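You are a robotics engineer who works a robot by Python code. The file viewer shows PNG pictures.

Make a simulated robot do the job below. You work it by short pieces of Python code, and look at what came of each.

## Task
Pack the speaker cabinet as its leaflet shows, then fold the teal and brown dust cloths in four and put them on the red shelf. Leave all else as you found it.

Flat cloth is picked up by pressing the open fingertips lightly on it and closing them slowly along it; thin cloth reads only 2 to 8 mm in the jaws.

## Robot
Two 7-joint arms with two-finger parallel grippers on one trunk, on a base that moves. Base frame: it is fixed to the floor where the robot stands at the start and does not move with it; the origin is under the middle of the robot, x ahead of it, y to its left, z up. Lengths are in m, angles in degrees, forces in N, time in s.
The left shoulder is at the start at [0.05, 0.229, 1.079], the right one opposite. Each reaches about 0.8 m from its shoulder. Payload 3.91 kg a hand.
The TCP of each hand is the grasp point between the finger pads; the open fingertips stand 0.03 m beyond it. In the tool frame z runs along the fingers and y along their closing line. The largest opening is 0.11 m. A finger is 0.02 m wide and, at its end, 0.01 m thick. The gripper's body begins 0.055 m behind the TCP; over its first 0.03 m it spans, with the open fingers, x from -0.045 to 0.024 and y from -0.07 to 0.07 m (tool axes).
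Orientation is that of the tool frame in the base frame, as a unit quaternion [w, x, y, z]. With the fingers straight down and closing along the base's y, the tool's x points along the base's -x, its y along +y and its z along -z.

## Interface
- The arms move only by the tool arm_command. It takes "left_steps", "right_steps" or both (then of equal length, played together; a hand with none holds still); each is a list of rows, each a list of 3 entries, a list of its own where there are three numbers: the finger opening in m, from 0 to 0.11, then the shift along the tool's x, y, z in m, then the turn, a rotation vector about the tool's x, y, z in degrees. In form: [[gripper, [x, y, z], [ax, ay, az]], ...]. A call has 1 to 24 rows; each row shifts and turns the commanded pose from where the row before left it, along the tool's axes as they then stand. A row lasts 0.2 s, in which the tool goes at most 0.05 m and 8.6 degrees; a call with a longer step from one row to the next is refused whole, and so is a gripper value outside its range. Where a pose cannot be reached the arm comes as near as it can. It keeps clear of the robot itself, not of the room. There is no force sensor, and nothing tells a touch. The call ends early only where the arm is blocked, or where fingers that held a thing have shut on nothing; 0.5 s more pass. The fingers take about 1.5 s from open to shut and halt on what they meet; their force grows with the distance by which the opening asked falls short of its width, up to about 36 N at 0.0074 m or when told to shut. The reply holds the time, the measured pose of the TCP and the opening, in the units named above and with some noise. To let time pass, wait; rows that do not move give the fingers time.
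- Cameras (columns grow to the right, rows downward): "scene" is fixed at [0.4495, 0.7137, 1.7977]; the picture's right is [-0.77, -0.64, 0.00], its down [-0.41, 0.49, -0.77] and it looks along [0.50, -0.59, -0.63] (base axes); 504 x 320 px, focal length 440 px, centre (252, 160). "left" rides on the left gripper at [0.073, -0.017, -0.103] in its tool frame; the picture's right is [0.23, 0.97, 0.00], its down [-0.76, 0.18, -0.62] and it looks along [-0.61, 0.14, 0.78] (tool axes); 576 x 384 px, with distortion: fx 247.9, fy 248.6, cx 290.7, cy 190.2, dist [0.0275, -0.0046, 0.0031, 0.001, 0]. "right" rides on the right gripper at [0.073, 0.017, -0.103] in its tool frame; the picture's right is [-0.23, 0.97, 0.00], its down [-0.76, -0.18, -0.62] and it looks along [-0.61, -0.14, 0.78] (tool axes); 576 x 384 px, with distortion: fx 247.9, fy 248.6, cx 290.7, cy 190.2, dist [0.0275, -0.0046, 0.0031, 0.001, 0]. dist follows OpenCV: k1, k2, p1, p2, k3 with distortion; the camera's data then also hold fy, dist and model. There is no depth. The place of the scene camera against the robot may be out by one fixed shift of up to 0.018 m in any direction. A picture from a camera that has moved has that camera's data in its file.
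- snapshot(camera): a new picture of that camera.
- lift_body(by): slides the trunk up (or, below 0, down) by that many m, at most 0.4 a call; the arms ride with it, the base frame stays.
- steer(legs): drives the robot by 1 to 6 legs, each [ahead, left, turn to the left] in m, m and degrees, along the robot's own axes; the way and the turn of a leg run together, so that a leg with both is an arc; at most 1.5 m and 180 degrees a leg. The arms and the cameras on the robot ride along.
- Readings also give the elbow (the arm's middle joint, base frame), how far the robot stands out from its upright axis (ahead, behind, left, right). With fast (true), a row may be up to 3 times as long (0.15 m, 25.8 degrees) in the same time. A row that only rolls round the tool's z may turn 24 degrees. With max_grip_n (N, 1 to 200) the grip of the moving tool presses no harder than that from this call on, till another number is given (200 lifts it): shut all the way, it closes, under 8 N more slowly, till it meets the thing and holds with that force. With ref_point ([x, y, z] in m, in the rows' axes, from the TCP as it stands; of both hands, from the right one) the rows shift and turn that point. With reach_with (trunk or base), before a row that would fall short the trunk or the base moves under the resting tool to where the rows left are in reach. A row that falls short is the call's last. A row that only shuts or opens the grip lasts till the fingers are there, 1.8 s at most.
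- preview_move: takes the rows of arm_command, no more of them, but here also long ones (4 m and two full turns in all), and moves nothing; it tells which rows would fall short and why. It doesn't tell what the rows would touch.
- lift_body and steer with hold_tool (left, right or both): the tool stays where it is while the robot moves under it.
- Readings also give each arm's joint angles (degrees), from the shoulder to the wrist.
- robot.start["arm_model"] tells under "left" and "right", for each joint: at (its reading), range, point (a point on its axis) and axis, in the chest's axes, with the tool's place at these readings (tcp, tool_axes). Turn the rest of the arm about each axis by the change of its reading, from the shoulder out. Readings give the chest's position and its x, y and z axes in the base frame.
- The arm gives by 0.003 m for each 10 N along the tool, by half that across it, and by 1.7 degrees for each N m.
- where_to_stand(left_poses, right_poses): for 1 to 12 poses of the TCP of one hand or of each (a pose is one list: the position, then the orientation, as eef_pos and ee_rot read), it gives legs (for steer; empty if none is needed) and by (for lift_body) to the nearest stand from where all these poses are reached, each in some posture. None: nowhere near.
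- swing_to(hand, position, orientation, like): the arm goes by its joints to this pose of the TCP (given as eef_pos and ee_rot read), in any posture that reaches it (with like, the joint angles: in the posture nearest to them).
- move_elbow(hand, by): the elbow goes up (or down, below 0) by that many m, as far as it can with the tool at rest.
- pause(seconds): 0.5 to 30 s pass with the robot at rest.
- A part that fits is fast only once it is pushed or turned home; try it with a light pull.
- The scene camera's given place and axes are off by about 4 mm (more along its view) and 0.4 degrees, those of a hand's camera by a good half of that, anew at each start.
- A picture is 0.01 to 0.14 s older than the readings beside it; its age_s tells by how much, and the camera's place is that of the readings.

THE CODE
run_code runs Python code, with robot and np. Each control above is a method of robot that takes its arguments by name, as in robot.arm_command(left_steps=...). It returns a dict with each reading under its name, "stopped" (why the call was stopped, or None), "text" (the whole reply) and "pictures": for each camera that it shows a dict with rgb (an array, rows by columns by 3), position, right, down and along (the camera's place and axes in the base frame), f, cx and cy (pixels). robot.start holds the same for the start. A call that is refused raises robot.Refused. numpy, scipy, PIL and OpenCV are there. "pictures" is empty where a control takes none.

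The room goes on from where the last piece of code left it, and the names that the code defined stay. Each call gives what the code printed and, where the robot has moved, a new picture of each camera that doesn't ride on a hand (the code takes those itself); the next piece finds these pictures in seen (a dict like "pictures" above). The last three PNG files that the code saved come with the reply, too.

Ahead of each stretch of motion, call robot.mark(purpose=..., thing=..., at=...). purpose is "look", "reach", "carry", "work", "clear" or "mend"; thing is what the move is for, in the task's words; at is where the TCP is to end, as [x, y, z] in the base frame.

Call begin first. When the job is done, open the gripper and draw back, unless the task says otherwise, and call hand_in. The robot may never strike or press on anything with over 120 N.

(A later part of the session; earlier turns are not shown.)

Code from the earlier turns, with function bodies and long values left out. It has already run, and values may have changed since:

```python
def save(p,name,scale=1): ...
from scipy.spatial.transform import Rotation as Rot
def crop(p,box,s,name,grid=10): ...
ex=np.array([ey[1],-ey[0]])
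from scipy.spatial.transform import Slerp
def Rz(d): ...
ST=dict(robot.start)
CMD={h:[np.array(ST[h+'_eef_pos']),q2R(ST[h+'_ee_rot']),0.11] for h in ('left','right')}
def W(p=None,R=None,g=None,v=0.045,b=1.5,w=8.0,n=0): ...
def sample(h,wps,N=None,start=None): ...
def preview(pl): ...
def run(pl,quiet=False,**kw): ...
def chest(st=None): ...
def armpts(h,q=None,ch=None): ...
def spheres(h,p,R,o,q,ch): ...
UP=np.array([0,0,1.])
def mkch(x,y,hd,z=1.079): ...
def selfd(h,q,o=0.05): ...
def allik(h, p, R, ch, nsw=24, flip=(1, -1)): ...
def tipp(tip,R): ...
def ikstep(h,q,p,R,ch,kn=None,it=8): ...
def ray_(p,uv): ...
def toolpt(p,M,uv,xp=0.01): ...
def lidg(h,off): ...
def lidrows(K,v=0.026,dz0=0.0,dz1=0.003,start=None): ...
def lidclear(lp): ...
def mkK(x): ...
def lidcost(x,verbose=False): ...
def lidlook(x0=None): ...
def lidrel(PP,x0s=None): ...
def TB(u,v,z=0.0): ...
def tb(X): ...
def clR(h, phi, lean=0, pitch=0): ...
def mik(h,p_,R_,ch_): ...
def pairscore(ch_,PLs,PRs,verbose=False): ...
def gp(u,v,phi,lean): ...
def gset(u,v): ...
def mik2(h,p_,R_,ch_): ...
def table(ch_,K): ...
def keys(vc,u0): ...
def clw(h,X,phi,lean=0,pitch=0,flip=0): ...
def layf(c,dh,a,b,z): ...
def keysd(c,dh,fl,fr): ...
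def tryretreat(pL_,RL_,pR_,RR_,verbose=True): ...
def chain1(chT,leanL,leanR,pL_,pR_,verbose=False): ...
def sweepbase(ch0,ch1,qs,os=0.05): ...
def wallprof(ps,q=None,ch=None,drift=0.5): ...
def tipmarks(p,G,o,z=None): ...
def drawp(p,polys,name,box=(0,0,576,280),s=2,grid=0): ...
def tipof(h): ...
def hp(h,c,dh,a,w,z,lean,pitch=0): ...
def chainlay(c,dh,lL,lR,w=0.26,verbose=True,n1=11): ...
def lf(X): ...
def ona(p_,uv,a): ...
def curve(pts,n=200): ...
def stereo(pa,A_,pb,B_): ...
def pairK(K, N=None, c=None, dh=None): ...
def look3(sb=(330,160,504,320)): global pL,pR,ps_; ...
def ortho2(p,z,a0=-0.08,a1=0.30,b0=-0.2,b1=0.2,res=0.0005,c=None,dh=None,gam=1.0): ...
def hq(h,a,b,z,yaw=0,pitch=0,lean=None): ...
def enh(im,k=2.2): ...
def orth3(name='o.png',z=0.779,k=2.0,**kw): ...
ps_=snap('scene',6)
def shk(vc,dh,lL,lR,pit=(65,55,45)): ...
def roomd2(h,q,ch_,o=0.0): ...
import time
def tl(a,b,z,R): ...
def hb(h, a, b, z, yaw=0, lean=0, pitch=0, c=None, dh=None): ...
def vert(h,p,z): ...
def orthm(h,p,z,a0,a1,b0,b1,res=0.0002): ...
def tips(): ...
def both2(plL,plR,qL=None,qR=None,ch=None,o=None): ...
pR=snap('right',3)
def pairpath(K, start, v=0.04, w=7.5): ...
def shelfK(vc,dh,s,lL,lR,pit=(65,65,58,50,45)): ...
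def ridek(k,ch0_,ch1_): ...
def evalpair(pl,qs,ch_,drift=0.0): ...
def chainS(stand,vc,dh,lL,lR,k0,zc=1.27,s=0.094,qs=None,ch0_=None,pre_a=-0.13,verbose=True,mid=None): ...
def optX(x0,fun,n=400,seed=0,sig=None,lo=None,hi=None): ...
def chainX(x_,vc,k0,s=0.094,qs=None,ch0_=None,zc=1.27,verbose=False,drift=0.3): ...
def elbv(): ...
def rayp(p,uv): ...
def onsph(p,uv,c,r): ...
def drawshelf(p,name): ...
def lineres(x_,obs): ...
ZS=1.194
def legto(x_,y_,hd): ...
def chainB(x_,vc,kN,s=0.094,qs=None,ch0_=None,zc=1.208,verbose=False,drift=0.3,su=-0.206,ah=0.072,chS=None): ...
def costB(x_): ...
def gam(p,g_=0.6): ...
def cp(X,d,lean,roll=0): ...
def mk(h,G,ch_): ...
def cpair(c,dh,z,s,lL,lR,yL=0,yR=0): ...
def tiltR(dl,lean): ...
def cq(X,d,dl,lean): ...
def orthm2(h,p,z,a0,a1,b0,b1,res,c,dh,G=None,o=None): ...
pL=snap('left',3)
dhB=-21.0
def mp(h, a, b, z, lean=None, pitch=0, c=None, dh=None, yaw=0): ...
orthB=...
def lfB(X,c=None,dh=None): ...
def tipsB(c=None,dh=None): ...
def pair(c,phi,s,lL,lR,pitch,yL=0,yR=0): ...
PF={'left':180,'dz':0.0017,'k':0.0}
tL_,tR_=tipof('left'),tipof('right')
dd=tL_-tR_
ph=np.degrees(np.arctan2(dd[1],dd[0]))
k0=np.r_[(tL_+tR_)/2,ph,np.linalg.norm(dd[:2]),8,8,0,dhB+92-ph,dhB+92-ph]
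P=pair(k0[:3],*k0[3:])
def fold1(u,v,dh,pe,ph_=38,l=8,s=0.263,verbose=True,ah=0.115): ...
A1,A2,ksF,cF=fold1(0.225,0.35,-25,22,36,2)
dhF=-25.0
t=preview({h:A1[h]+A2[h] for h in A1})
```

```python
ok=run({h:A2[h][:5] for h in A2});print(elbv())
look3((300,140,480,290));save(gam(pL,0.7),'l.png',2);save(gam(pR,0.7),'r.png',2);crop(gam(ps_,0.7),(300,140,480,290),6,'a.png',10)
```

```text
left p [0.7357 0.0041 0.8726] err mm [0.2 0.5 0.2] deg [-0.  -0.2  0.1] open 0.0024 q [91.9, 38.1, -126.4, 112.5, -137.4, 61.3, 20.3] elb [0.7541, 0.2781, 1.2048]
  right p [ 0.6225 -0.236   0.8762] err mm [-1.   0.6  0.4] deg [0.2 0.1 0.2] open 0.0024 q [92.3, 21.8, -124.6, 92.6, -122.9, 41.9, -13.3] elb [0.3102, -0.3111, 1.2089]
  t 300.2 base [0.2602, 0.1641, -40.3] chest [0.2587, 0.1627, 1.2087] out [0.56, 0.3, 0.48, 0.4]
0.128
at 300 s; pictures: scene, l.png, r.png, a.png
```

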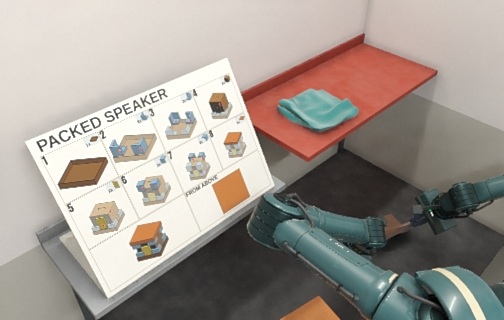

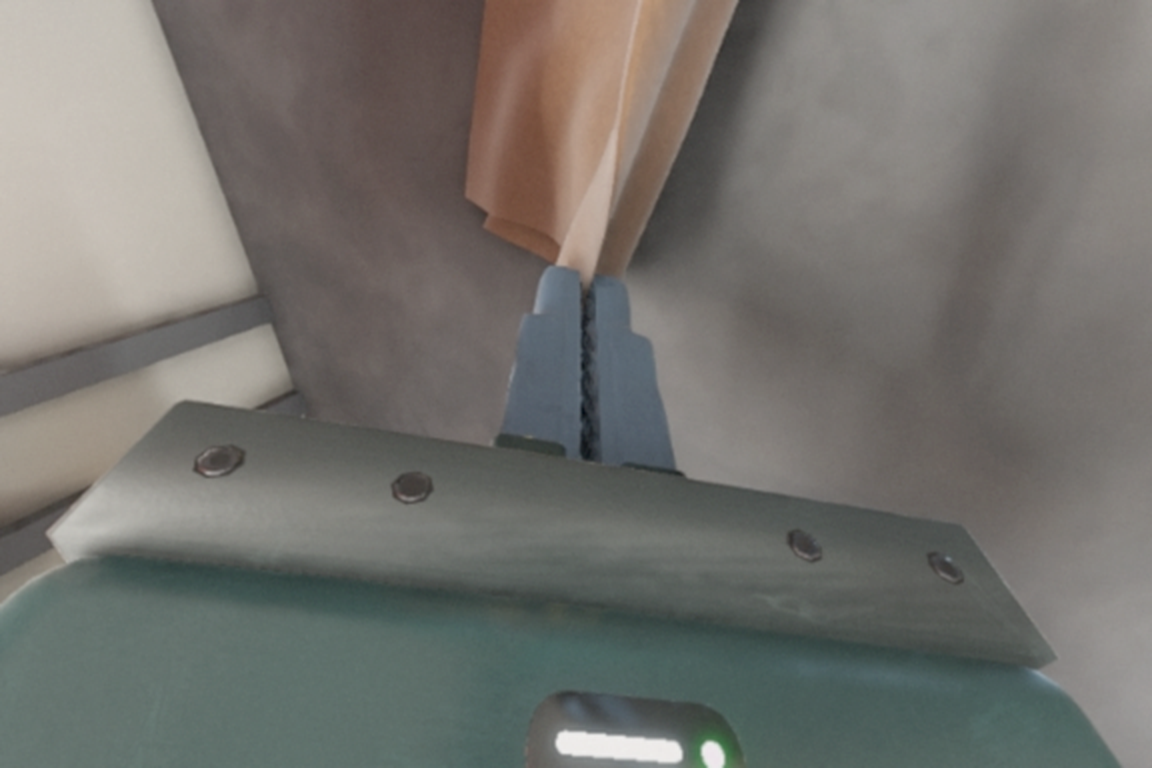

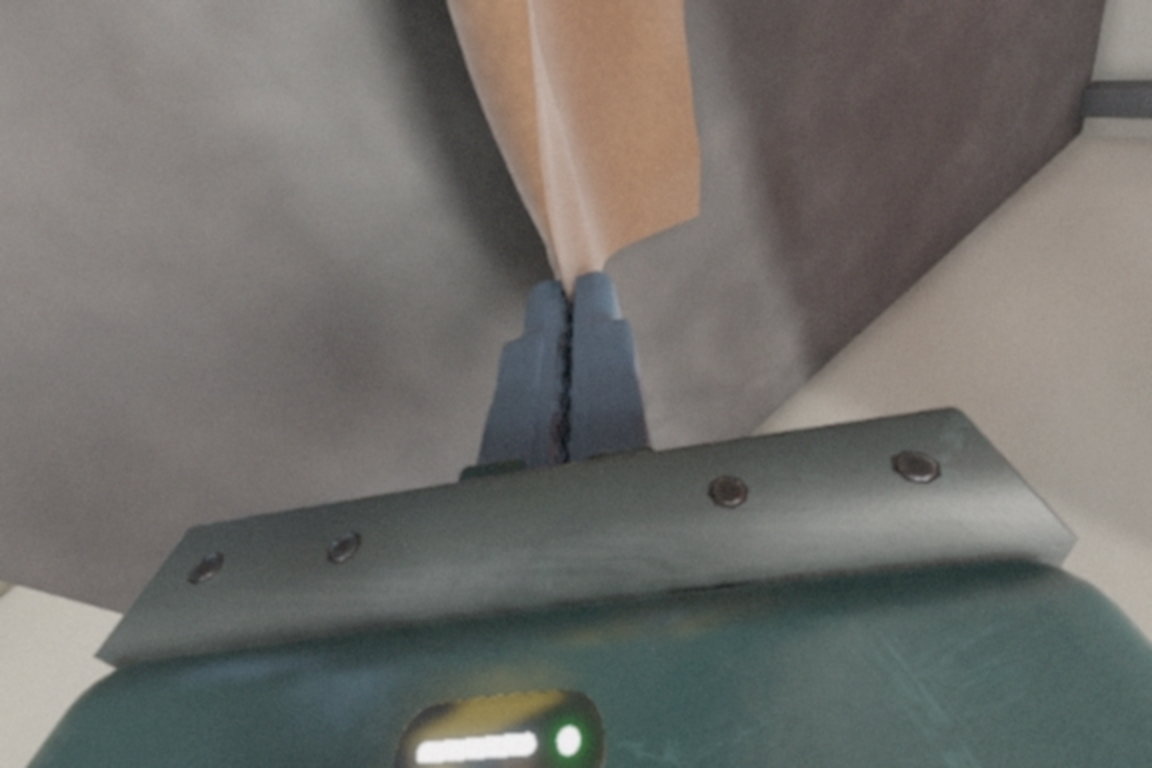

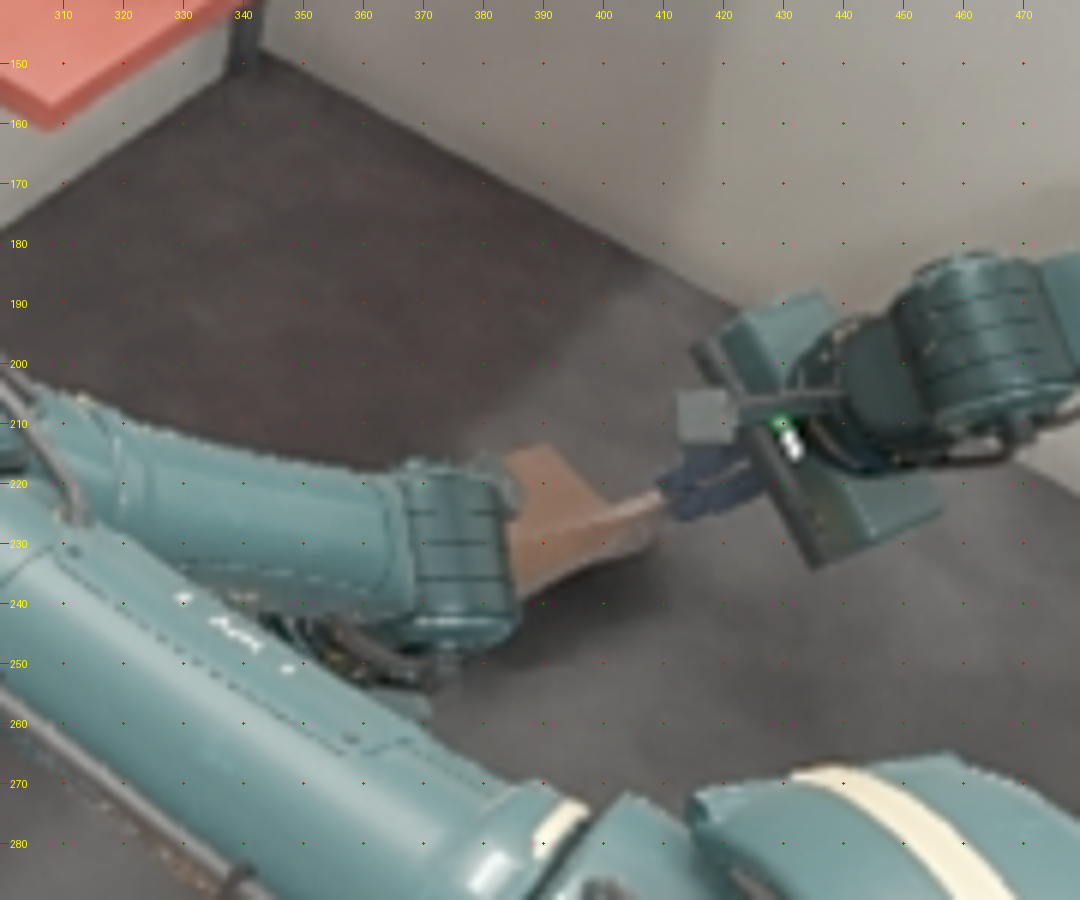

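```python
rest={h:A2[h][5:] for h in A2};o_,Q_=evalpair(rest,{h:ST[h+'_joint angles'] for h in rest},chest(),0.9);ev=[round(float(tb(armpts('right',q,chest())[2][3])[1]+0.013),3) for q in Q_['right']];print(ev)
if min(ev)>0.11:
    run(rest);print(elbv());tipsB(cF,dhF)
    look3((300,140,480,290));save(gam(pL,0.7),'l.png',2);save(gam(pR,0.7),'r.png',2);orthB(a0=-0.15,a1=0.15,c=cF,dh=dhF)
```

```text
[0.125, 0.122, 0.12, 0.118]
  left p [0.6707 0.0347 0.8179] err mm [-0.1  0.9 -0.2] deg [0.1 0.1 0. ] open 0.0024 q [83.5, 36.5, -127.4, 115.8, -140.8, 62.5, 26.6] elb [0.7512, 0.2719, 1.167]
  right p [ 0.558  -0.2059  0.8219] err mm [-0.7  0.5  0.4] deg [ 0.3 -0.   0.3] open 0.0024 q [85.4, 25.9, -124.6, 99.7, -128.2, 45.8, -9.9] elb [0.289, -0.32, 1.1741]
  t 301.7 base [0.2602, 0.1641, -40.3] chest [0.2585, 0.1627, 1.2082] out [0.5, 0.3, 0.47, 0.42]
0.116
left 0.0024 [[-0.0553, 0.1343, 0.7881], [-0.0456, 0.1343, 0.792]] [0.7856, 0.7902]
right 0.0024 [[-0.0461, -0.1331, 0.7959], [-0.0557, -0.1331, 0.7921]] [0.7942, 0.7895]
at 302 s; pictures: scene, l.png, r.png, o.png
```

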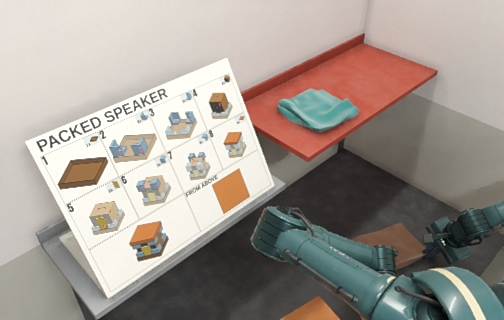

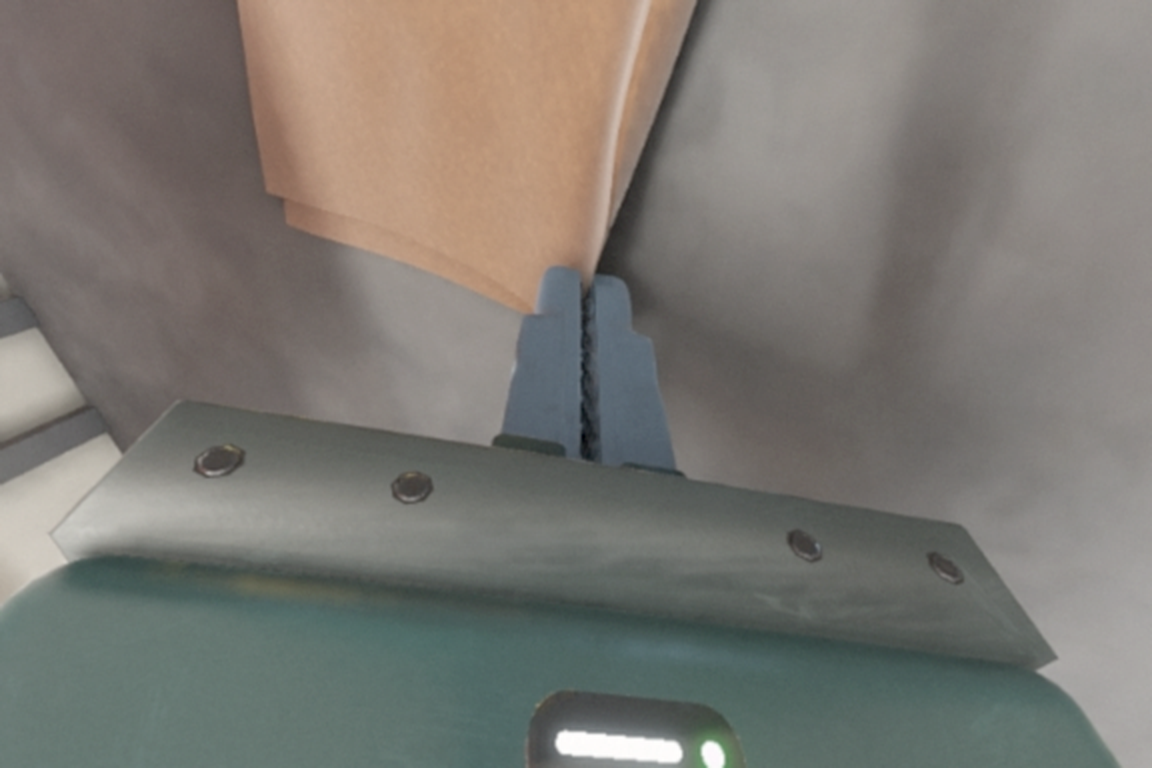

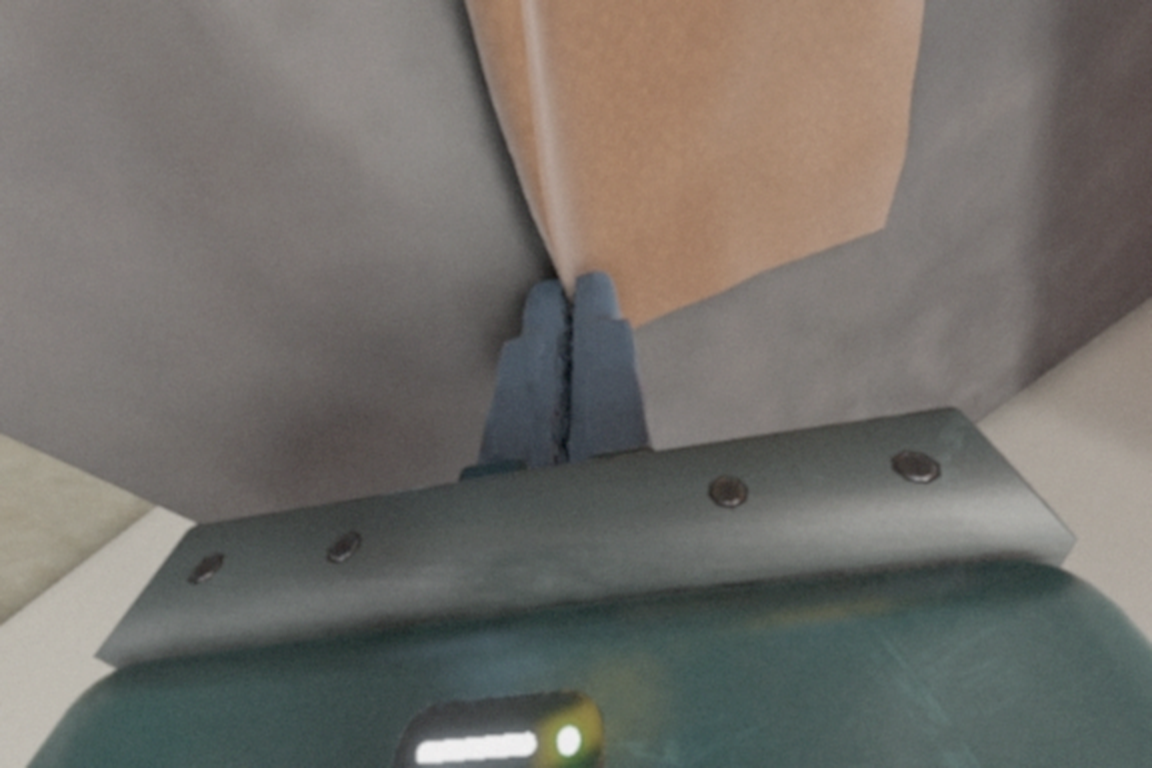

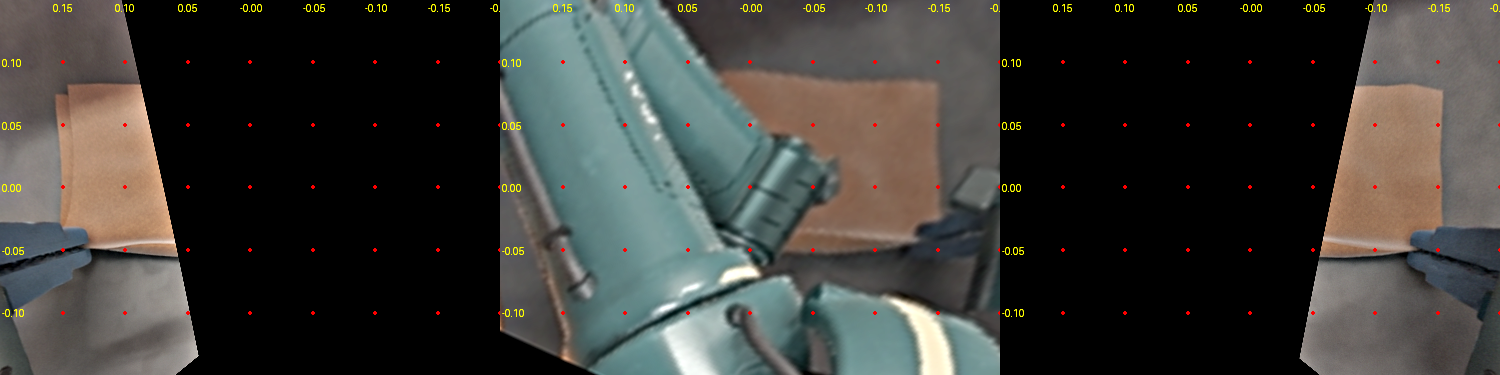

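```python
dk=Rz(dhF)@[-1,0,0];pl={}
for h in('left','right'):
    p,R,_=CMD[h];pl[h]=[(p+dk*0.006+UP*0.001,R,0.018),(p+dk*0.012+UP*0.004,R,0.028),(p+dk*0.014+UP*0.022,R,0.028)]
GL=hb('left',0.060,0,0.800,0,0,0,cF,dhF);GR=hb('right',-0.036,0,0.804,0,30,0,cF,dhF)
def midR(R1,R2,f): return Slerp([0,1],Rot.from_matrix([R1,R2]))(f).as_matrix()
RmL=midR(pl['left'][-1][1],GL[1],0.5);RmR=midR(pl['right'][-1][1],GR[1],0.5)
wl=[W(tipp(layf(cF,dhF,0.035,0.085,0.825),RmL)[0],RmL,0.06,b=3,w=8.4),W(*GL,0.06,w=8.4)];wr=[W(tipp(layf(cF,dhF,-0.05,-0.085,0.828),RmR)[0],RmR,0.06,b=3,w=8.4),W(*GR,0.06,w=8.4)]
N=max(len(sample('left',wl,start=pl['left'][-1])),len(sample('right',wr,start=pl['right'][-1])))
pl['left']+=sample('left',wl,N,start=pl['left'][-1]);pl['right']+=sample('right',wr,N,start=pl['right'][-1])
o_,Q_=evalpair(pl,{h:ST[h+'_joint angles'] for h in pl},chest(),0.7);print(len(pl['left']),o_,[Q_[h][-1].round() for h in Q_]);print([round(float(tb(armpts('right',q,chest())[2][3])[1]+0.013),3) for q in Q_['right']]);print([x_[0] for x_ in both2(pl['left'],pl['right'])]);t=preview(pl);print(t[:200])
```

```text
15 {'left': {'e': np.float64(0.0), 'm': 19, 'j': 3, 'at': 0, 'room': 0.043, 'rat': 0, 'self': 0.118}, 'right': {'e': np.float64(0.0), 'm': 13, 'j': 5, 'at': 14, 'room': 0.028, 'rat': 2, 'self': 0.105}, 'apart': 0.036, 'aat': 12} [array([  74.,   11., -101.,   56.,  -96.,   70.,   63.]), array([  60.,   12.,  -96.,   95., -150.,   73.,   78.])]
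[0.115, 0.112, 0.108, 0.109, 0.11, 0.111, 0.114, 0.118, 0.123, 0.13, 0.139, 0.15, 0.162, 0.175, 0.188]
[0.071, 0.071, 0.071, 0.061, 0.059, 0.064, 0.074, 0.071, 0.061, 0.053, 0.045, 0.04, 0.036, 0.036, 0.041]
every row is in reach
at 302 s; pictures: scene
```

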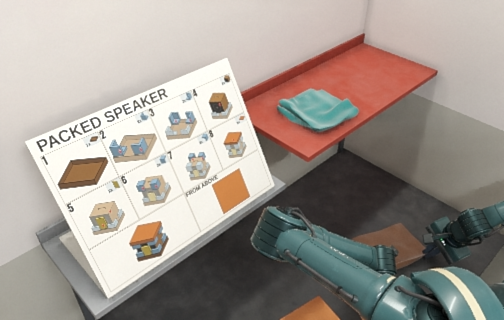

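```python
def mkrel(lL,lR,yR=0):
    GL=hb('left',0.060,0,0.800,0,lL,0,cF,dhF);GR=hb('right',-0.036,0,0.804,yR,lR,0,cF,dhF);pl={}
    for h in('left','right'):
        p,R,_=CMD[h];t_=tipof(h);sg=1 if h=='left' else -1
        Rv_=mp(h,0,0,0,2,8,cF,dhF)[1]
        pl[h]=[tipp(t_+dk*0.005+UP*0.001,R)+(0.018,),tipp(t_+dk*0.010+UP*0.004,midR(R,Rv_,0.2))+(0.026,),tipp(t_+dk*0.011+UP*0.022,midR(R,Rv_,0.5))+(0.026,)]
    RmL=midR(pl['left'][-1][1],GL[1],0.5);RmR=midR(pl['right'][-1][1],GR[1],0.5)
    wl=[W(tipp(layf(cF,dhF,0.035,0.085,0.825),RmL)[0],RmL,0.06,b=3,w=8.4),W(*GL,0.06,w=8.4)];wr=[W(tipp(layf(cF,dhF,-0.045,-0.075,0.828),RmR)[0],RmR,0.06,b=3,w=8.4),W(*GR,0.06,w=8.4)]
    N=max(len(sample('left',wl,start=pl['left'][-1])),len(sample('right',wr,start=pl['right'][-1])))
    pl['left']+=sample('left',wl,N,start=pl['left'][-1]);pl['right']+=sample('right',wr,N,start=pl['right'][-1])
    o_,Q_=evalpair(pl,{h:ST[h+'_joint angles'] for h in pl},chest(),0.6);print(lL,lR,len(pl['left']),[Q_[h][-1].round() for h in Q_],'elb',min(round(float(tb(armpts('right',q,chest())[2][3])[1]+0.013),3) for q in Q_['right']),min(both2(pl['left'],pl['right'])),both2(pl['left'],pl['right'])[-1])
    return pl
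for lL,lR in((0,28),(-4,25),(-7,22),(-3,27)): pl=mkrel(lL,lR)
```

```text
0 28 14 [array([  76.,   10., -105.,   56.,  -92.,   68.,   63.]), array([  64.,   11., -100.,   94., -145.,   71.,   80.])] elb 0.115 (0.03, 'flange', 'cam') (0.035, 'flange', 'cam')
-4 25 14 [array([  76.,    8., -105.,   50.,  -87.,   70.,   57.]), array([  66.,   11., -100.,   92., -139.,   70.,   78.])] elb 0.115 (0.031, 'flange', 'cam') (0.038, 'flange', 'cam')
-7 22 15 [array([  75.,    6., -104.,   44.,  -83.,   73.,   53.]), array([  68.,   10., -101.,   90., -134.,   70.,   77.])] elb 0.115 (0.029, 'body', 'cam') (0.038, 'flange', 'cam')
-3 27 14 [array([  76.,    9., -105.,   51.,  -88.,   70.,   59.]), array([  65.,   11., -100.,   93., -143.,   71.,   79.])] elb 0.115 (0.034, 'flange', 'cam') (0.041, 'flange', 'cam')
at 302 s; pictures: none, as the robot has not moved
```

```python
PF={'left':0,'dz':0.003,'k':0.0035}
def mik2(h,G,ch_):
    best=(-9,None)
    for m,q in sorted(allik(h,*G,ch_,nsw=24,flip=(1,)),key=lambda s:-s[0]):
        if q[1]>120 or m<=best[0]: continue
        s=min(m,selfd(h,q,0)*400,roomd2(h,q,ch_)*400)
        if s>best[0]: best=(s,q)
    return best
def statS(x_,vc=0.235,verbose=False,zc=1.208,su=-0.207,ah=0.068):
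    sv,hd,dh,lL,lR,p1,p2,yL,yR,lL2,lR2=x_;st_=TB(su,sv)[:2];ch_=mkch(st_[0],st_[1],hd,zc);c=TB(0.47,vc)[:2];sc=[];out=[]
    for a,z,pt,l1,l2 in((ah,ZS+0.13,p1,lL,lR),(-0.072,ZS+0.014,p2,lL2,lR2)):
        P=pair(layf(c,dh,a,0,z),dh+90,0.096,l1,l2,pt,yL,yR);r_={h:mik2(h,P[h],ch_) for h in P}
        if any(r_[h][1] is None for h in r_): return -9+sum(r_[h][1] is not None for h in r_)+len(sc)
        X,r1,_=spheres('left',*P['left'],0.01,r_['left'][1],ch_);Y,r2,_=spheres('right',*P['right'],0.01,r_['right'][1],ch_);d=(np.linalg.norm(X[:,None]-Y[None],axis=2)-r1[:,None]-r2).min()
        sc+=[r_['left'][0],r_['right'][0],d*500];out.append([(round(r_[h][0]),r_[h][1].round().astype(int).tolist()) for h in r_]+[round(float(d),3)])
    if verbose: print(np.round(x_,2).tolist(),st_.round(3));[print('  ',o) for o in out]
    sc=np.array(sc);return -np.log(np.exp(-0.4*sc).sum())/0.4
sig=np.array([0.02,3,3,4,3,4,4,3,4,4,3]);loS=np.array([0.34,-36,-20,-20,5,45,30,-15,-15,-20,5]);hiS=np.array([0.58,0,-4,25,40,80,70,15,15,25,40])
t_=time.time();outs=[]
for x0 in([0.43,-18,-12,0,25,65,45,-5,0,0,25],[0.47,-26,-18,0,25,72,45,-5,0,0,25],[0.39,-14,-10,0,25,65,55,0,0,0,25]):
    b=optX(np.array(x0,float),lambda x_:statS(x_)-0.05*abs(x_[2]+6)-0.03*(x_[5]-55),300,0,sig,loS,hiS);print(round(b[0],1));statS(b[1],verbose=True);outs.append(b)
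print(time.time()-t_)
```

```text
15.8
[0.48, -24.28, -18.27, 5.7, 23.77, 72.69, 44.94, -12.35, 6.47, -8.12, 27.69] [0.254 0.06 ]
   [(30, [113, 8, -100, 47, -113, 38, 137]), (25, [97, 6, -44, 30, -103, 48, -108]), 0.076]
   [(18, [95, 8, -69, 74, -134, 94, 143]), (20, [71, 6, -13, 75, -132, 95, -83]), 0.049]
16.6
[0.48, -24.61, -19.46, 18.1, 15.85, 67.63, 41.28, -4.54, 5.17, -6.8, 33.51] [0.254 0.065]
   [(30, [108, 7, -86, 40, -105, 42, 120]), (29, [117, 6, -117, 31, -46, 33, -94]), 0.062]
   [(19, [105, 6, -82, 66, -120, 90, 150]), (20, [73, 7, -13, 70, -127, 95, -83]), 0.049]
14.9
[0.42, -20.46, -10.03, 15.88, 20.24, 61.12, 50.57, -4.99, -2.5, 7.41, 30.18] [0.248 0.002]
   [(31, [110, 8, -85, 45, -110, 54, 130]), (22, [102, 0, -42, 25, -118, 58, -91]), 0.052]
   [(18, [83, 11, -55, 88, -146, 96, 148]), (17, [63, -3, -2, 86, -146, 98, -88]), 0.064]
31.330515146255493
at 302 s; pictures: none, as the robot has not moved
```

```python
pl=mkrel(-5,25);t=preview(pl);print(t[:200])
if t.startswith('every row'):
    robot.mark(purpose='reach',thing='brown dust cloth',at=pl['left'][-1][0].tolist())
    run(pl);print(elbv());tipsB(cF,dhF)
    look3((300,140,480,290));save(gam(pL,0.7),'l.png',2);save(gam(pR,0.7),'r.png',2);orthB(a0=-0.15,a1=0.15,c=cF,dh=dhF)
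```

```text
-5 25 14 [array([  76.,    7., -105.,   48.,  -85.,   71.,   56.]), array([  66.,   11., -100.,   92., -139.,   70.,   78.])] elb 0.115 (0.033, 'body', 'cam') (0.041, 'flange', 'cam')
every row is in reach
  left p [ 0.7269 -0.1382  0.8272] err mm [-0.1  0.4  0.3] deg [-0.   0.2  0.2] open 0.0595 q [75.4, 7.7, -103.7, 48.4, -86.1, 71.4, 56.4] elb [0.687, 0.1301, 1.1249]
  right p [ 0.6248 -0.0911  0.8347] err mm [-1.3  0.5  0.5] deg [ 0.2  0.2 -0. ] open 0.0595 q [69.3, 10.2, -103.7, 92.5, -137.2, 68.6, 80.8] elb [0.3451, -0.2569, 1.0951]
  t 305.1 base [0.2602, 0.1641, -40.3] chest [0.2584, 0.1627, 1.2079] out [0.66, 0.3, 0.32, 0.32]
0.185
left 0.0595 [[0.0578, -0.0334, 0.7975], [0.0576, 0.0341, 0.7975]] [0.7965, 0.7964]
right 0.0595 [[-0.0394, -0.0338, 0.8066], [-0.0393, 0.0337, 0.8066]] [0.8032, 0.8033]
at 305 s; pictures: scene, l.png, r.png, o.png
```

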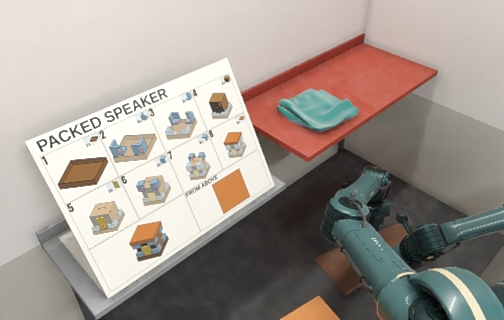

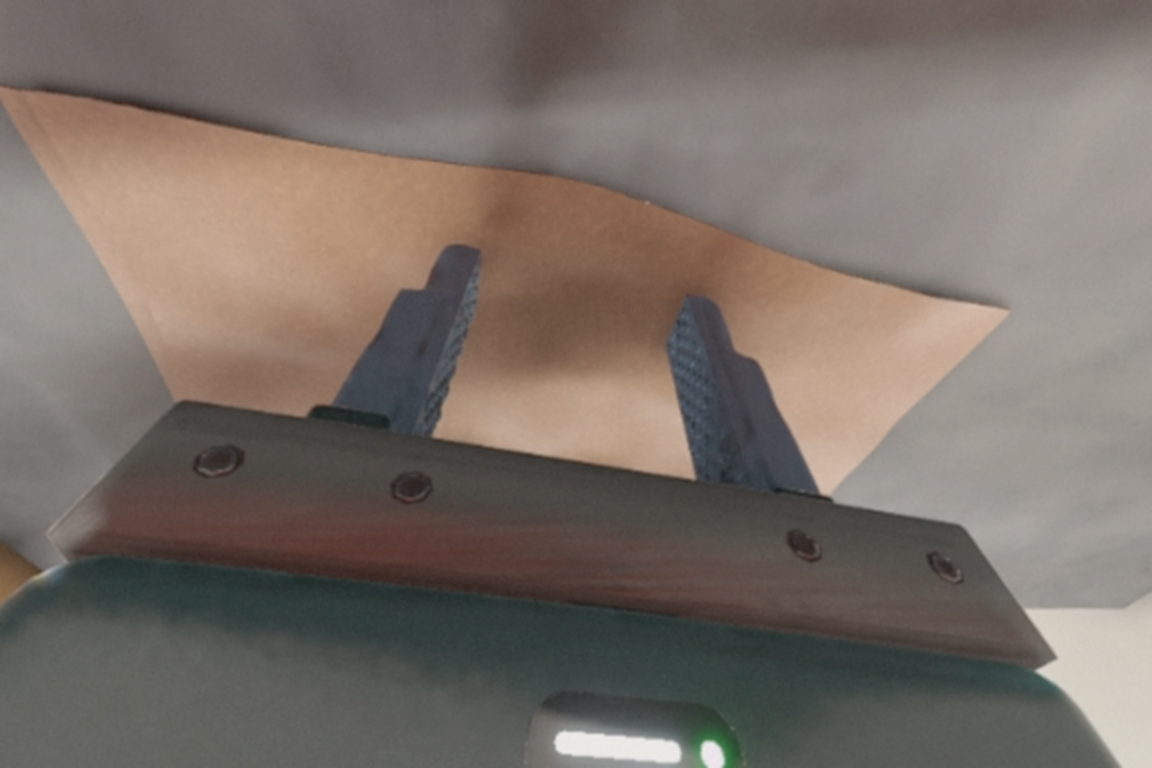

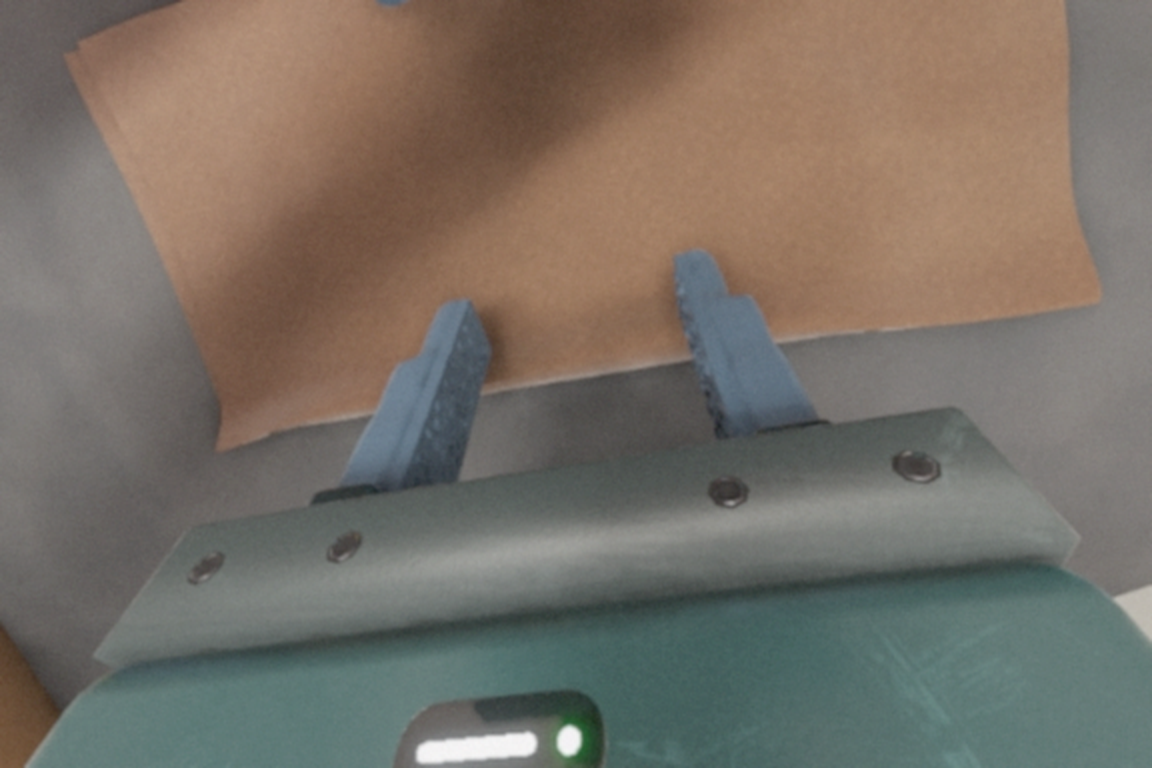

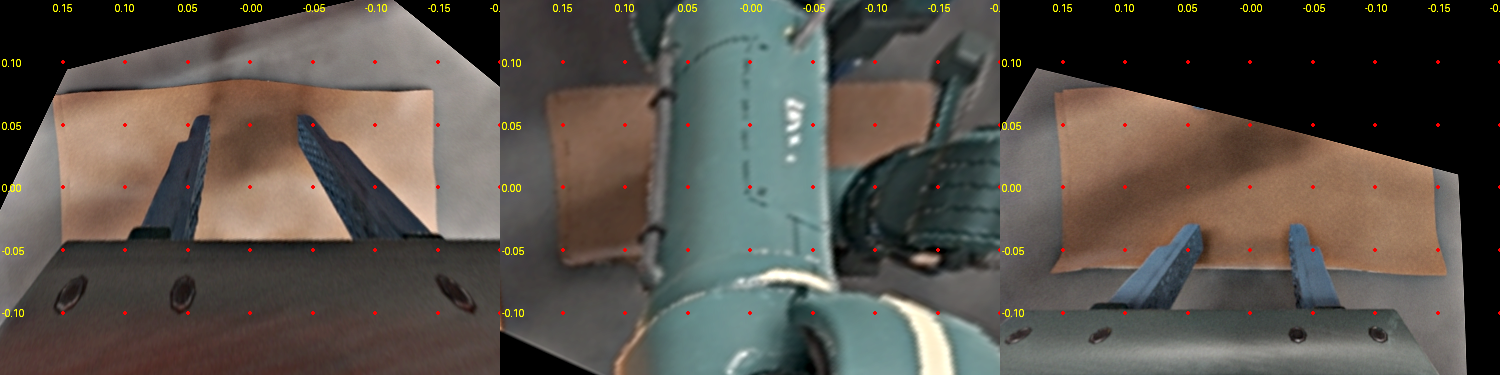

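```python
pl={'left':[hb('left',0.0635,0.002,z,0,-5,0,cF,dhF)+(0.06,) for z in(0.789,0.783,0.7793)],'right':[hb('right',-0.034,0.001,z,0,25,0,cF,dhF)+(0.06,) for z in(0.792,0.785,0.7812)]}
robot.mark(purpose='reach',thing='brown dust cloth',at=pl['left'][-1][0].tolist())
run(pl);tipsB(cF,dhF)
```

```text
left p [ 0.7315 -0.1377  0.8076] err mm [0.5 0.6 1.4] deg [-0.2 -0.   0.2] open 0.0595 q [73.1, 5.8, -103.9, 43.4, -86.3, 70.0, 53.4] elb [0.6779, 0.124, 1.1129]
  right p [ 0.6271 -0.0912  0.813 ] err mm [-1.3  0.3  1.6] deg [0.2 0.1 0.2] open 0.0595 q [67.1, 9.3, -104.7, 89.0, -139.1, 66.1, 80.3] elb [0.3449, -0.2502, 1.0829]
  t 306.0 base [0.2602, 0.1641, -40.3] chest [0.2581, 0.1629, 1.208] out [0.66, 0.3, 0.31, 0.32]
left 0.0595 [[0.0618, -0.0311, 0.778], [0.0617, 0.0364, 0.7778]] [0.7769, 0.7768]
right 0.0595 [[-0.0371, -0.0329, 0.7848], [-0.0373, 0.0346, 0.785]] [0.7815, 0.7816]
at 306 s; pictures: scene
```

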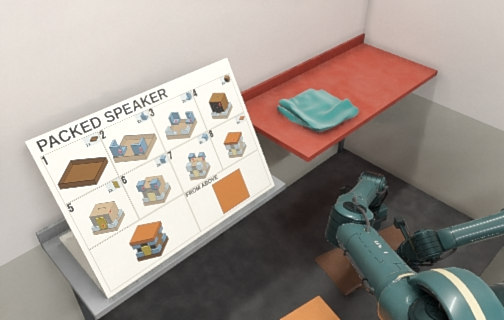

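```python
pl={h:[(CMD[h][0]-UP*0.0002,CMD[h][1],o) for o in(0.050,0.040,0.030,0.020,0.012,0,0)] for h in('left','right')}
robot.mark(purpose='work',thing='brown dust cloth',at=pl['left'][-1][0].tolist())
run(pl);tipsB(cF,dhF)
look3((300,140,480,290));save(gam(pL,0.7),'l.png',2);save(gam(pR,0.7),'r.png',2);orthB(a0=-0.15,a1=0.15,c=cF,dh=dhF)
```

```text
left p [ 0.731  -0.1378  0.8079] err mm [-0.   0.5  1.9] deg [-0.2 -0.1 -0.1] open 0.0038 q [73.1, 5.9, -103.9, 43.6, -86.4, 70.0, 53.5] elb [0.679, 0.1241, 1.113]
  right p [ 0.627  -0.0909  0.813 ] err mm [-1.4  0.6  1.8] deg [0.1 0.2 0.3] open 0.0115 q [67.1, 9.2, -104.7, 89.0, -139.1, 66.3, 80.2] elb [0.3459, -0.2502, 1.083]
  t 309.8 base [0.2602, 0.1641, -40.3] chest [0.258, 0.163, 1.2079] out [0.66, 0.3, 0.31, 0.32]
left 0.0038 [[0.0614, -0.0035, 0.7782], [0.0614, 0.0083, 0.7782]] [0.7772, 0.7771]
right 0.0115 [[-0.0374, -0.0087, 0.7849], [-0.0374, 0.0108, 0.7849]] [0.7816, 0.7816]
at 310 s; pictures: scene, l.png, r.png, o.png
```

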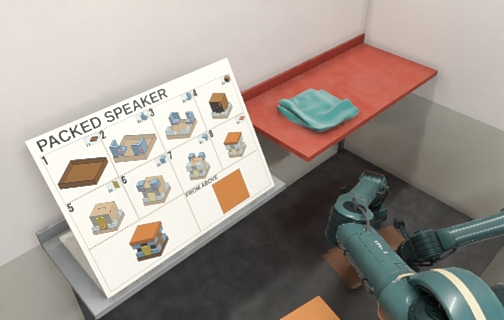

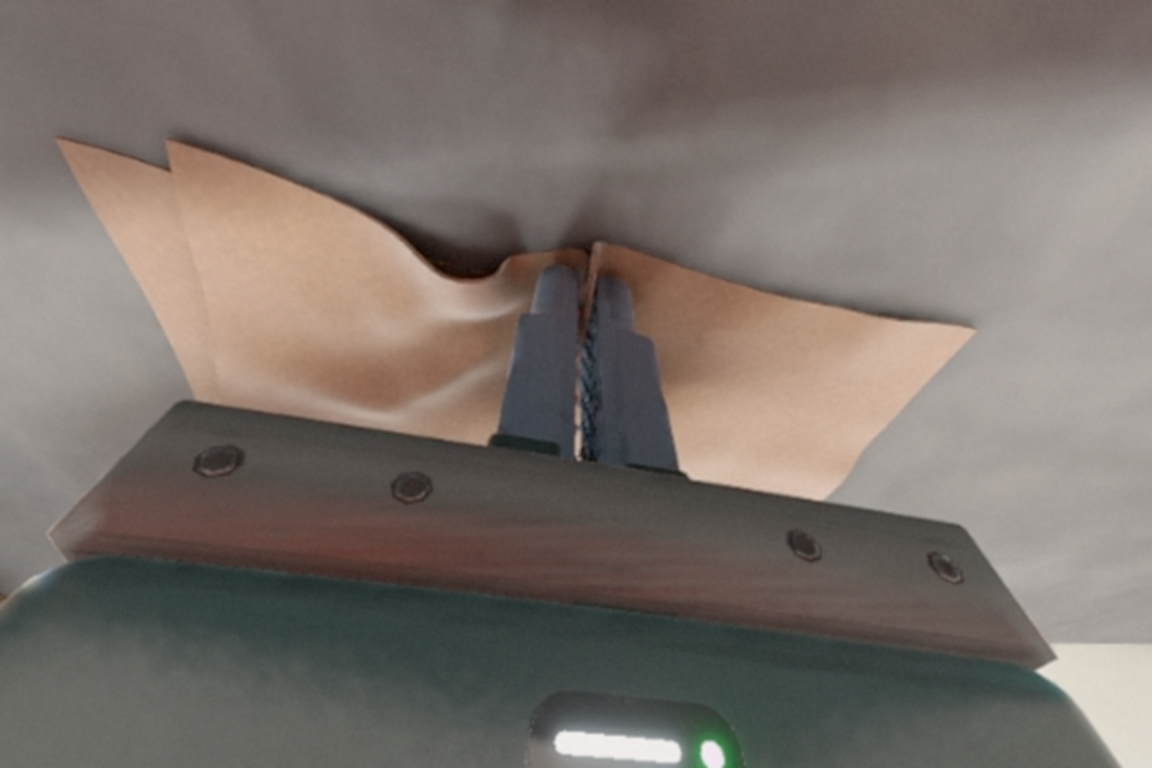

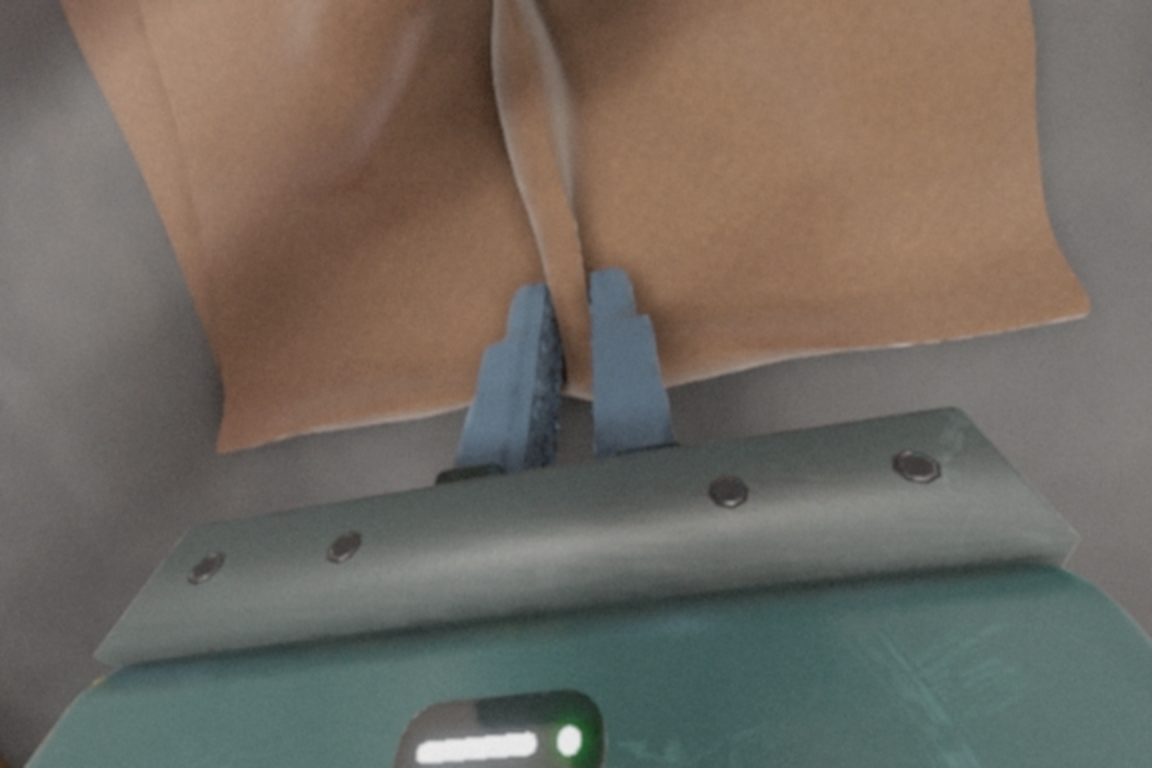

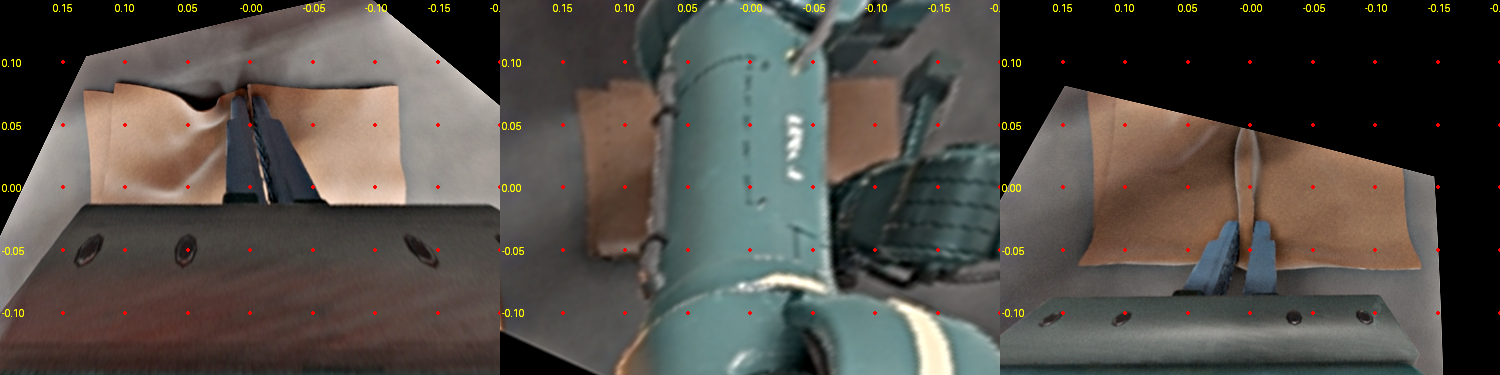

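```python
tL_,tR_=tipof('left'),tipof('right');dd=tL_-tR_;ph=np.degrees(np.arctan2(dd[1],dd[0]))
k0=np.r_[(tL_[:2]+tR_[:2])/2,tL_[2]+0.003,ph,np.linalg.norm(dd[:2]),5,25,0,dhF-ph,dhF-ph]
P=pair(k0[:3],*k0[3:]);print(k0.round(4),[(P[h][0]-CMD[h][0]).round(4) for h in P],[np.degrees(Rot.from_matrix(P[h][1]@CMD[h][1].T).magnitude()).round(2) for h in P])
def swivel(h,G,ch_,j3):
    S=allik(h,*G,ch_,nsw=48,flip=(1,));S=[s for s in S if s[1][1]<100]
    if not S: return None
    q=min(S,key=lambda s:abs(s[1][2]-j3))[1];return ikstep(h,q,*G,ch_)[0]
def chainC(x_,vc=0.235,s=0.099,su=-0.207,ah=0.068,verbose=False,drift=0.0):
    sv,hd,dh,lL,lR,p1,p2,yL,yR,lL2,lR2,pre_a,pre_b,p0,j3,f1,f2,f3,f4=x_
    ch0_=chest();st_=TB(su,sv)[:2];chS=mkch(st_[0],st_[1],hd,1.208);c=TB(0.47,vc)[:2]
    def f(a,z,pt,w=0,b=0): return np.r_[layf(c,dh,a,b,z),dh+90,s,lL+(lL2-lL)*w,lR+(lR2-lR)*w,pt,yL,yR]
    K=dict(pre=f(pre_a,ZS+0.16,p0,0.6,pre_b),over=f(ah-0.035,ZS+0.148,p1),hang=f(ah,ZS+0.130,p1),m0=f(ah-0.012,ZS+0.112,p1,0.05),m1=f(ah-0.05,ZS+0.094,p1*0.7+p2*0.3,0.3),m2=f(-0.035,ZS+0.046,p1*0.2+p2*0.8,0.8),end=f(-0.072,ZS+0.014,p2,1))
    kc=ridek(K['pre'],chS,ch0_);qs={h:ST[h+'_joint angles'] for h in('left','right')}
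    k1=k0.copy();k1[2]+=0.04;k1[:2]+=(kc[:2]-k0[:2])*0.05
    k2=k0+(kc-k0)*np.array([f1,f1,0.45,f2,1,f2,f2,f3,f2,f2]);k2[:2]+=f4*ex[:2]
    A_,ksA=pairpath([k1,k2,kc],k0,w=8.0);oA,QA=evalpair(A_,qs,ch0_,0.3)
    qR=swivel('right',A_['right'][-1][:2],ch0_,j3)
    if qR is None: return -9,
    B1,k1s=pairpath([K['over'],K['hang']],K['pre']);B2,k2s=pairpath([K[n] for n in('m0','m1','m2','end')],K['hang'],v=0.022)
    B_={h:[pair(K['pre'][:3],*K['pre'][3:])[h]+(0.0,)]+B1[h]+B2[h] for h in B1};oB,QB=evalpair(B_,{'left':QA['left'][-1],'right':qR},chS,drift)
    sc=[]
    for o in(oA,oB):
        for h in('left','right'): sc+=[o[h]['m']/14,o[h]['room']/0.04,o[h]['self']/0.04,2-o[h]['e']*300]
        sc.append(o['apart']/0.031)
    sc.append(1+(0.27-tb(kc[:3])[0])*30)
    sc=np.array(sc);S_=-np.log(np.exp(-6*sc).sum())/6
    if verbose:
        print(np.round(x_,3).tolist(),'stand',st_.round(3),'carry uv',tb(kc[:3]).round(2),'pre',tb(K['pre'][:3]).round(2),len(ksA),len(k1s),len(k2s),'score',round(S_,2));print('  A',oA);print('  B',oB)
        for h in QA: print('   ',h,QA[h][-1].round().astype(int).tolist(),[QB[h][i].round().astype(int).tolist() for i in(0,len(k1s),-1)])
    return S_,A_,B1,B2,K,kc,chS,QA,QB,ksA,qR
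x0=np.array([0.45,-22,-14,10,20,68,46,-7,2,-3,30,-0.12,0.03,70,-30,0.5,0.45,0.25,-0.03]);t_=time.time();chainC(x0,verbose=True);print(time.time()-t_)
```

```text
[  0.6842  -0.1171   0.7791 -24.4124   0.0975   5.      25.       0.
  -0.5876  -0.5876] [array([0., 0., 0.]), array([-0.   ,  0.   ,  0.001])] [np.float64(0.0), np.float64(0.0)]
[0.45, -22.0, -14.0, 10.0, 20.0, 68.0, 46.0, -7.0, 2.0, -3.0, 30.0, -0.12, 0.03, 70.0, -30.0, 0.5, 0.45, 0.25, -0.03] stand [0.251 0.032] carry uv [0.27 0.25 1.35] pre [0.36 0.28 1.35] 17 5 8 score -0.61
  A {'left': {'e': np.float64(0.0), 'm': 4, 'j': 7, 'at': 16, 'room': -0.007, 'rat': 7, 'self': 0.113}, 'right': {'e': np.float64(0.0), 'm': 28, 'j': 5, 'at': 0, 'room': 0.011, 'rat': 16, 'self': 0.114}, 'apart': 0.042, 'aat': 0}
  B {'left': {'e': np.float64(0.0), 'm': 7, 'j': 7, 'at': 0, 'room': 0.042, 'rat': 11, 'self': 0.11}, 'right': {'e': np.float64(0.0), 'm': 26, 'j': 2, 'at': 5, 'room': -0.024, 'rat': 0, 'self': 0.113}, 'apart': 0.054, 'aat': 13}
    left [122, 23, -88, 98, -126, 81, 167] [[118, 23, -83, 98, -129, 84, 165], [105, 7, -77, 47, -127, 53, 133], [103, 11, -81, 77, -123, 88, 156]]
    right [109, 40, -75, 97, -103, 49, -50] [[80, 20, -29, 97, -126, 80, -65], [95, 3, -32, 35, -126, 56, -95], [73, 19, -29, 79, -116, 84, -74]]
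0.2333214282989502
at 310 s; pictures: none, as the robot has not moved
```

```python
sig=np.array([0.02,3,2,4,3,4,4,3,4,4,3,0.02,0.02,4,8,0.1,0.1,0.1,0.02])
loC=np.array([0.36,-34,-19,-15,5,50,32,-15,-15,-15,10,-0.22,-0.04,40,-70,0.1,0.1,0,-0.12]);hiC=np.array([0.54,-5,-4,25,40,78,65,15,15,25,40,-0.04,0.16,85,10,1.2,0.8,0.7,0.04])
def costC(x_): return chainC(x_)[0]-0.004*abs(x_[2]+6)-0.002*(abs(x_[7])+abs(x_[8]))-0.003*(x_[5]-55)
x0=np.array([0.47,-23,-17,10,20,68,46,-9,3,-5,30,-0.13,0.07,68,-12,0.5,0.45,0.25,-0.07]);t_=time.time()
bC=optX(x0,costC,600,0,sig,loC,hiC);chainC(bC[1],verbose=True);print(time.time()-t_)
```

```text
[0.48, -21.744, -14.313, 12.101, 14.384, 61.896, 35.148, -15.0, -2.495, -3.434, 23.793, -0.134, 0.078, 63.08, -8.228, 0.388, 0.271, 0.575, -0.116] stand [0.254 0.062] carry uv [0.27 0.26 1.35] pre [0.35 0.33 1.35] 17 6 8 score 0.65
  A {'left': {'e': np.float64(0.0), 'm': 17, 'j': 7, 'at': 16, 'room': 0.035, 'rat': 3, 'self': 0.114}, 'right': {'e': np.float64(0.0), 'm': 12, 'j': 6, 'at': 6, 'room': 0.04, 'rat': 15, 'self': 0.076}, 'apart': 0.042, 'aat': 3}
  B {'left': {'e': np.float64(0.0), 'm': 18, 'j': 7, 'at': 0, 'room': 0.051, 'rat': 13, 'self': 0.085}, 'right': {'e': np.float64(0.0), 'm': 15, 'j': 6, 'at': 14, 'room': 0.046, 'rat': 14, 'self': 0.102}, 'apart': 0.038, 'aat': 14}
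    left [120, 29, -81, 99, -116, 78, 154] [[119, 29, -81, 99, -116, 78, 154], [109, -4, -75, 21, -102, 50, 104], [109, 4, -86, 59, -105, 83, 140]]
    right [125, 34, -91, 96, -102, 55, -33] [[81, 6, -23, 96, -145, 99, -61], [100, -1, -25, 26, -142, 61, -89], [77, 11, -21, 70, -131, 100, -72]]
153.5005819797516
at 310 s; pictures: none, as the robot has not moved
```

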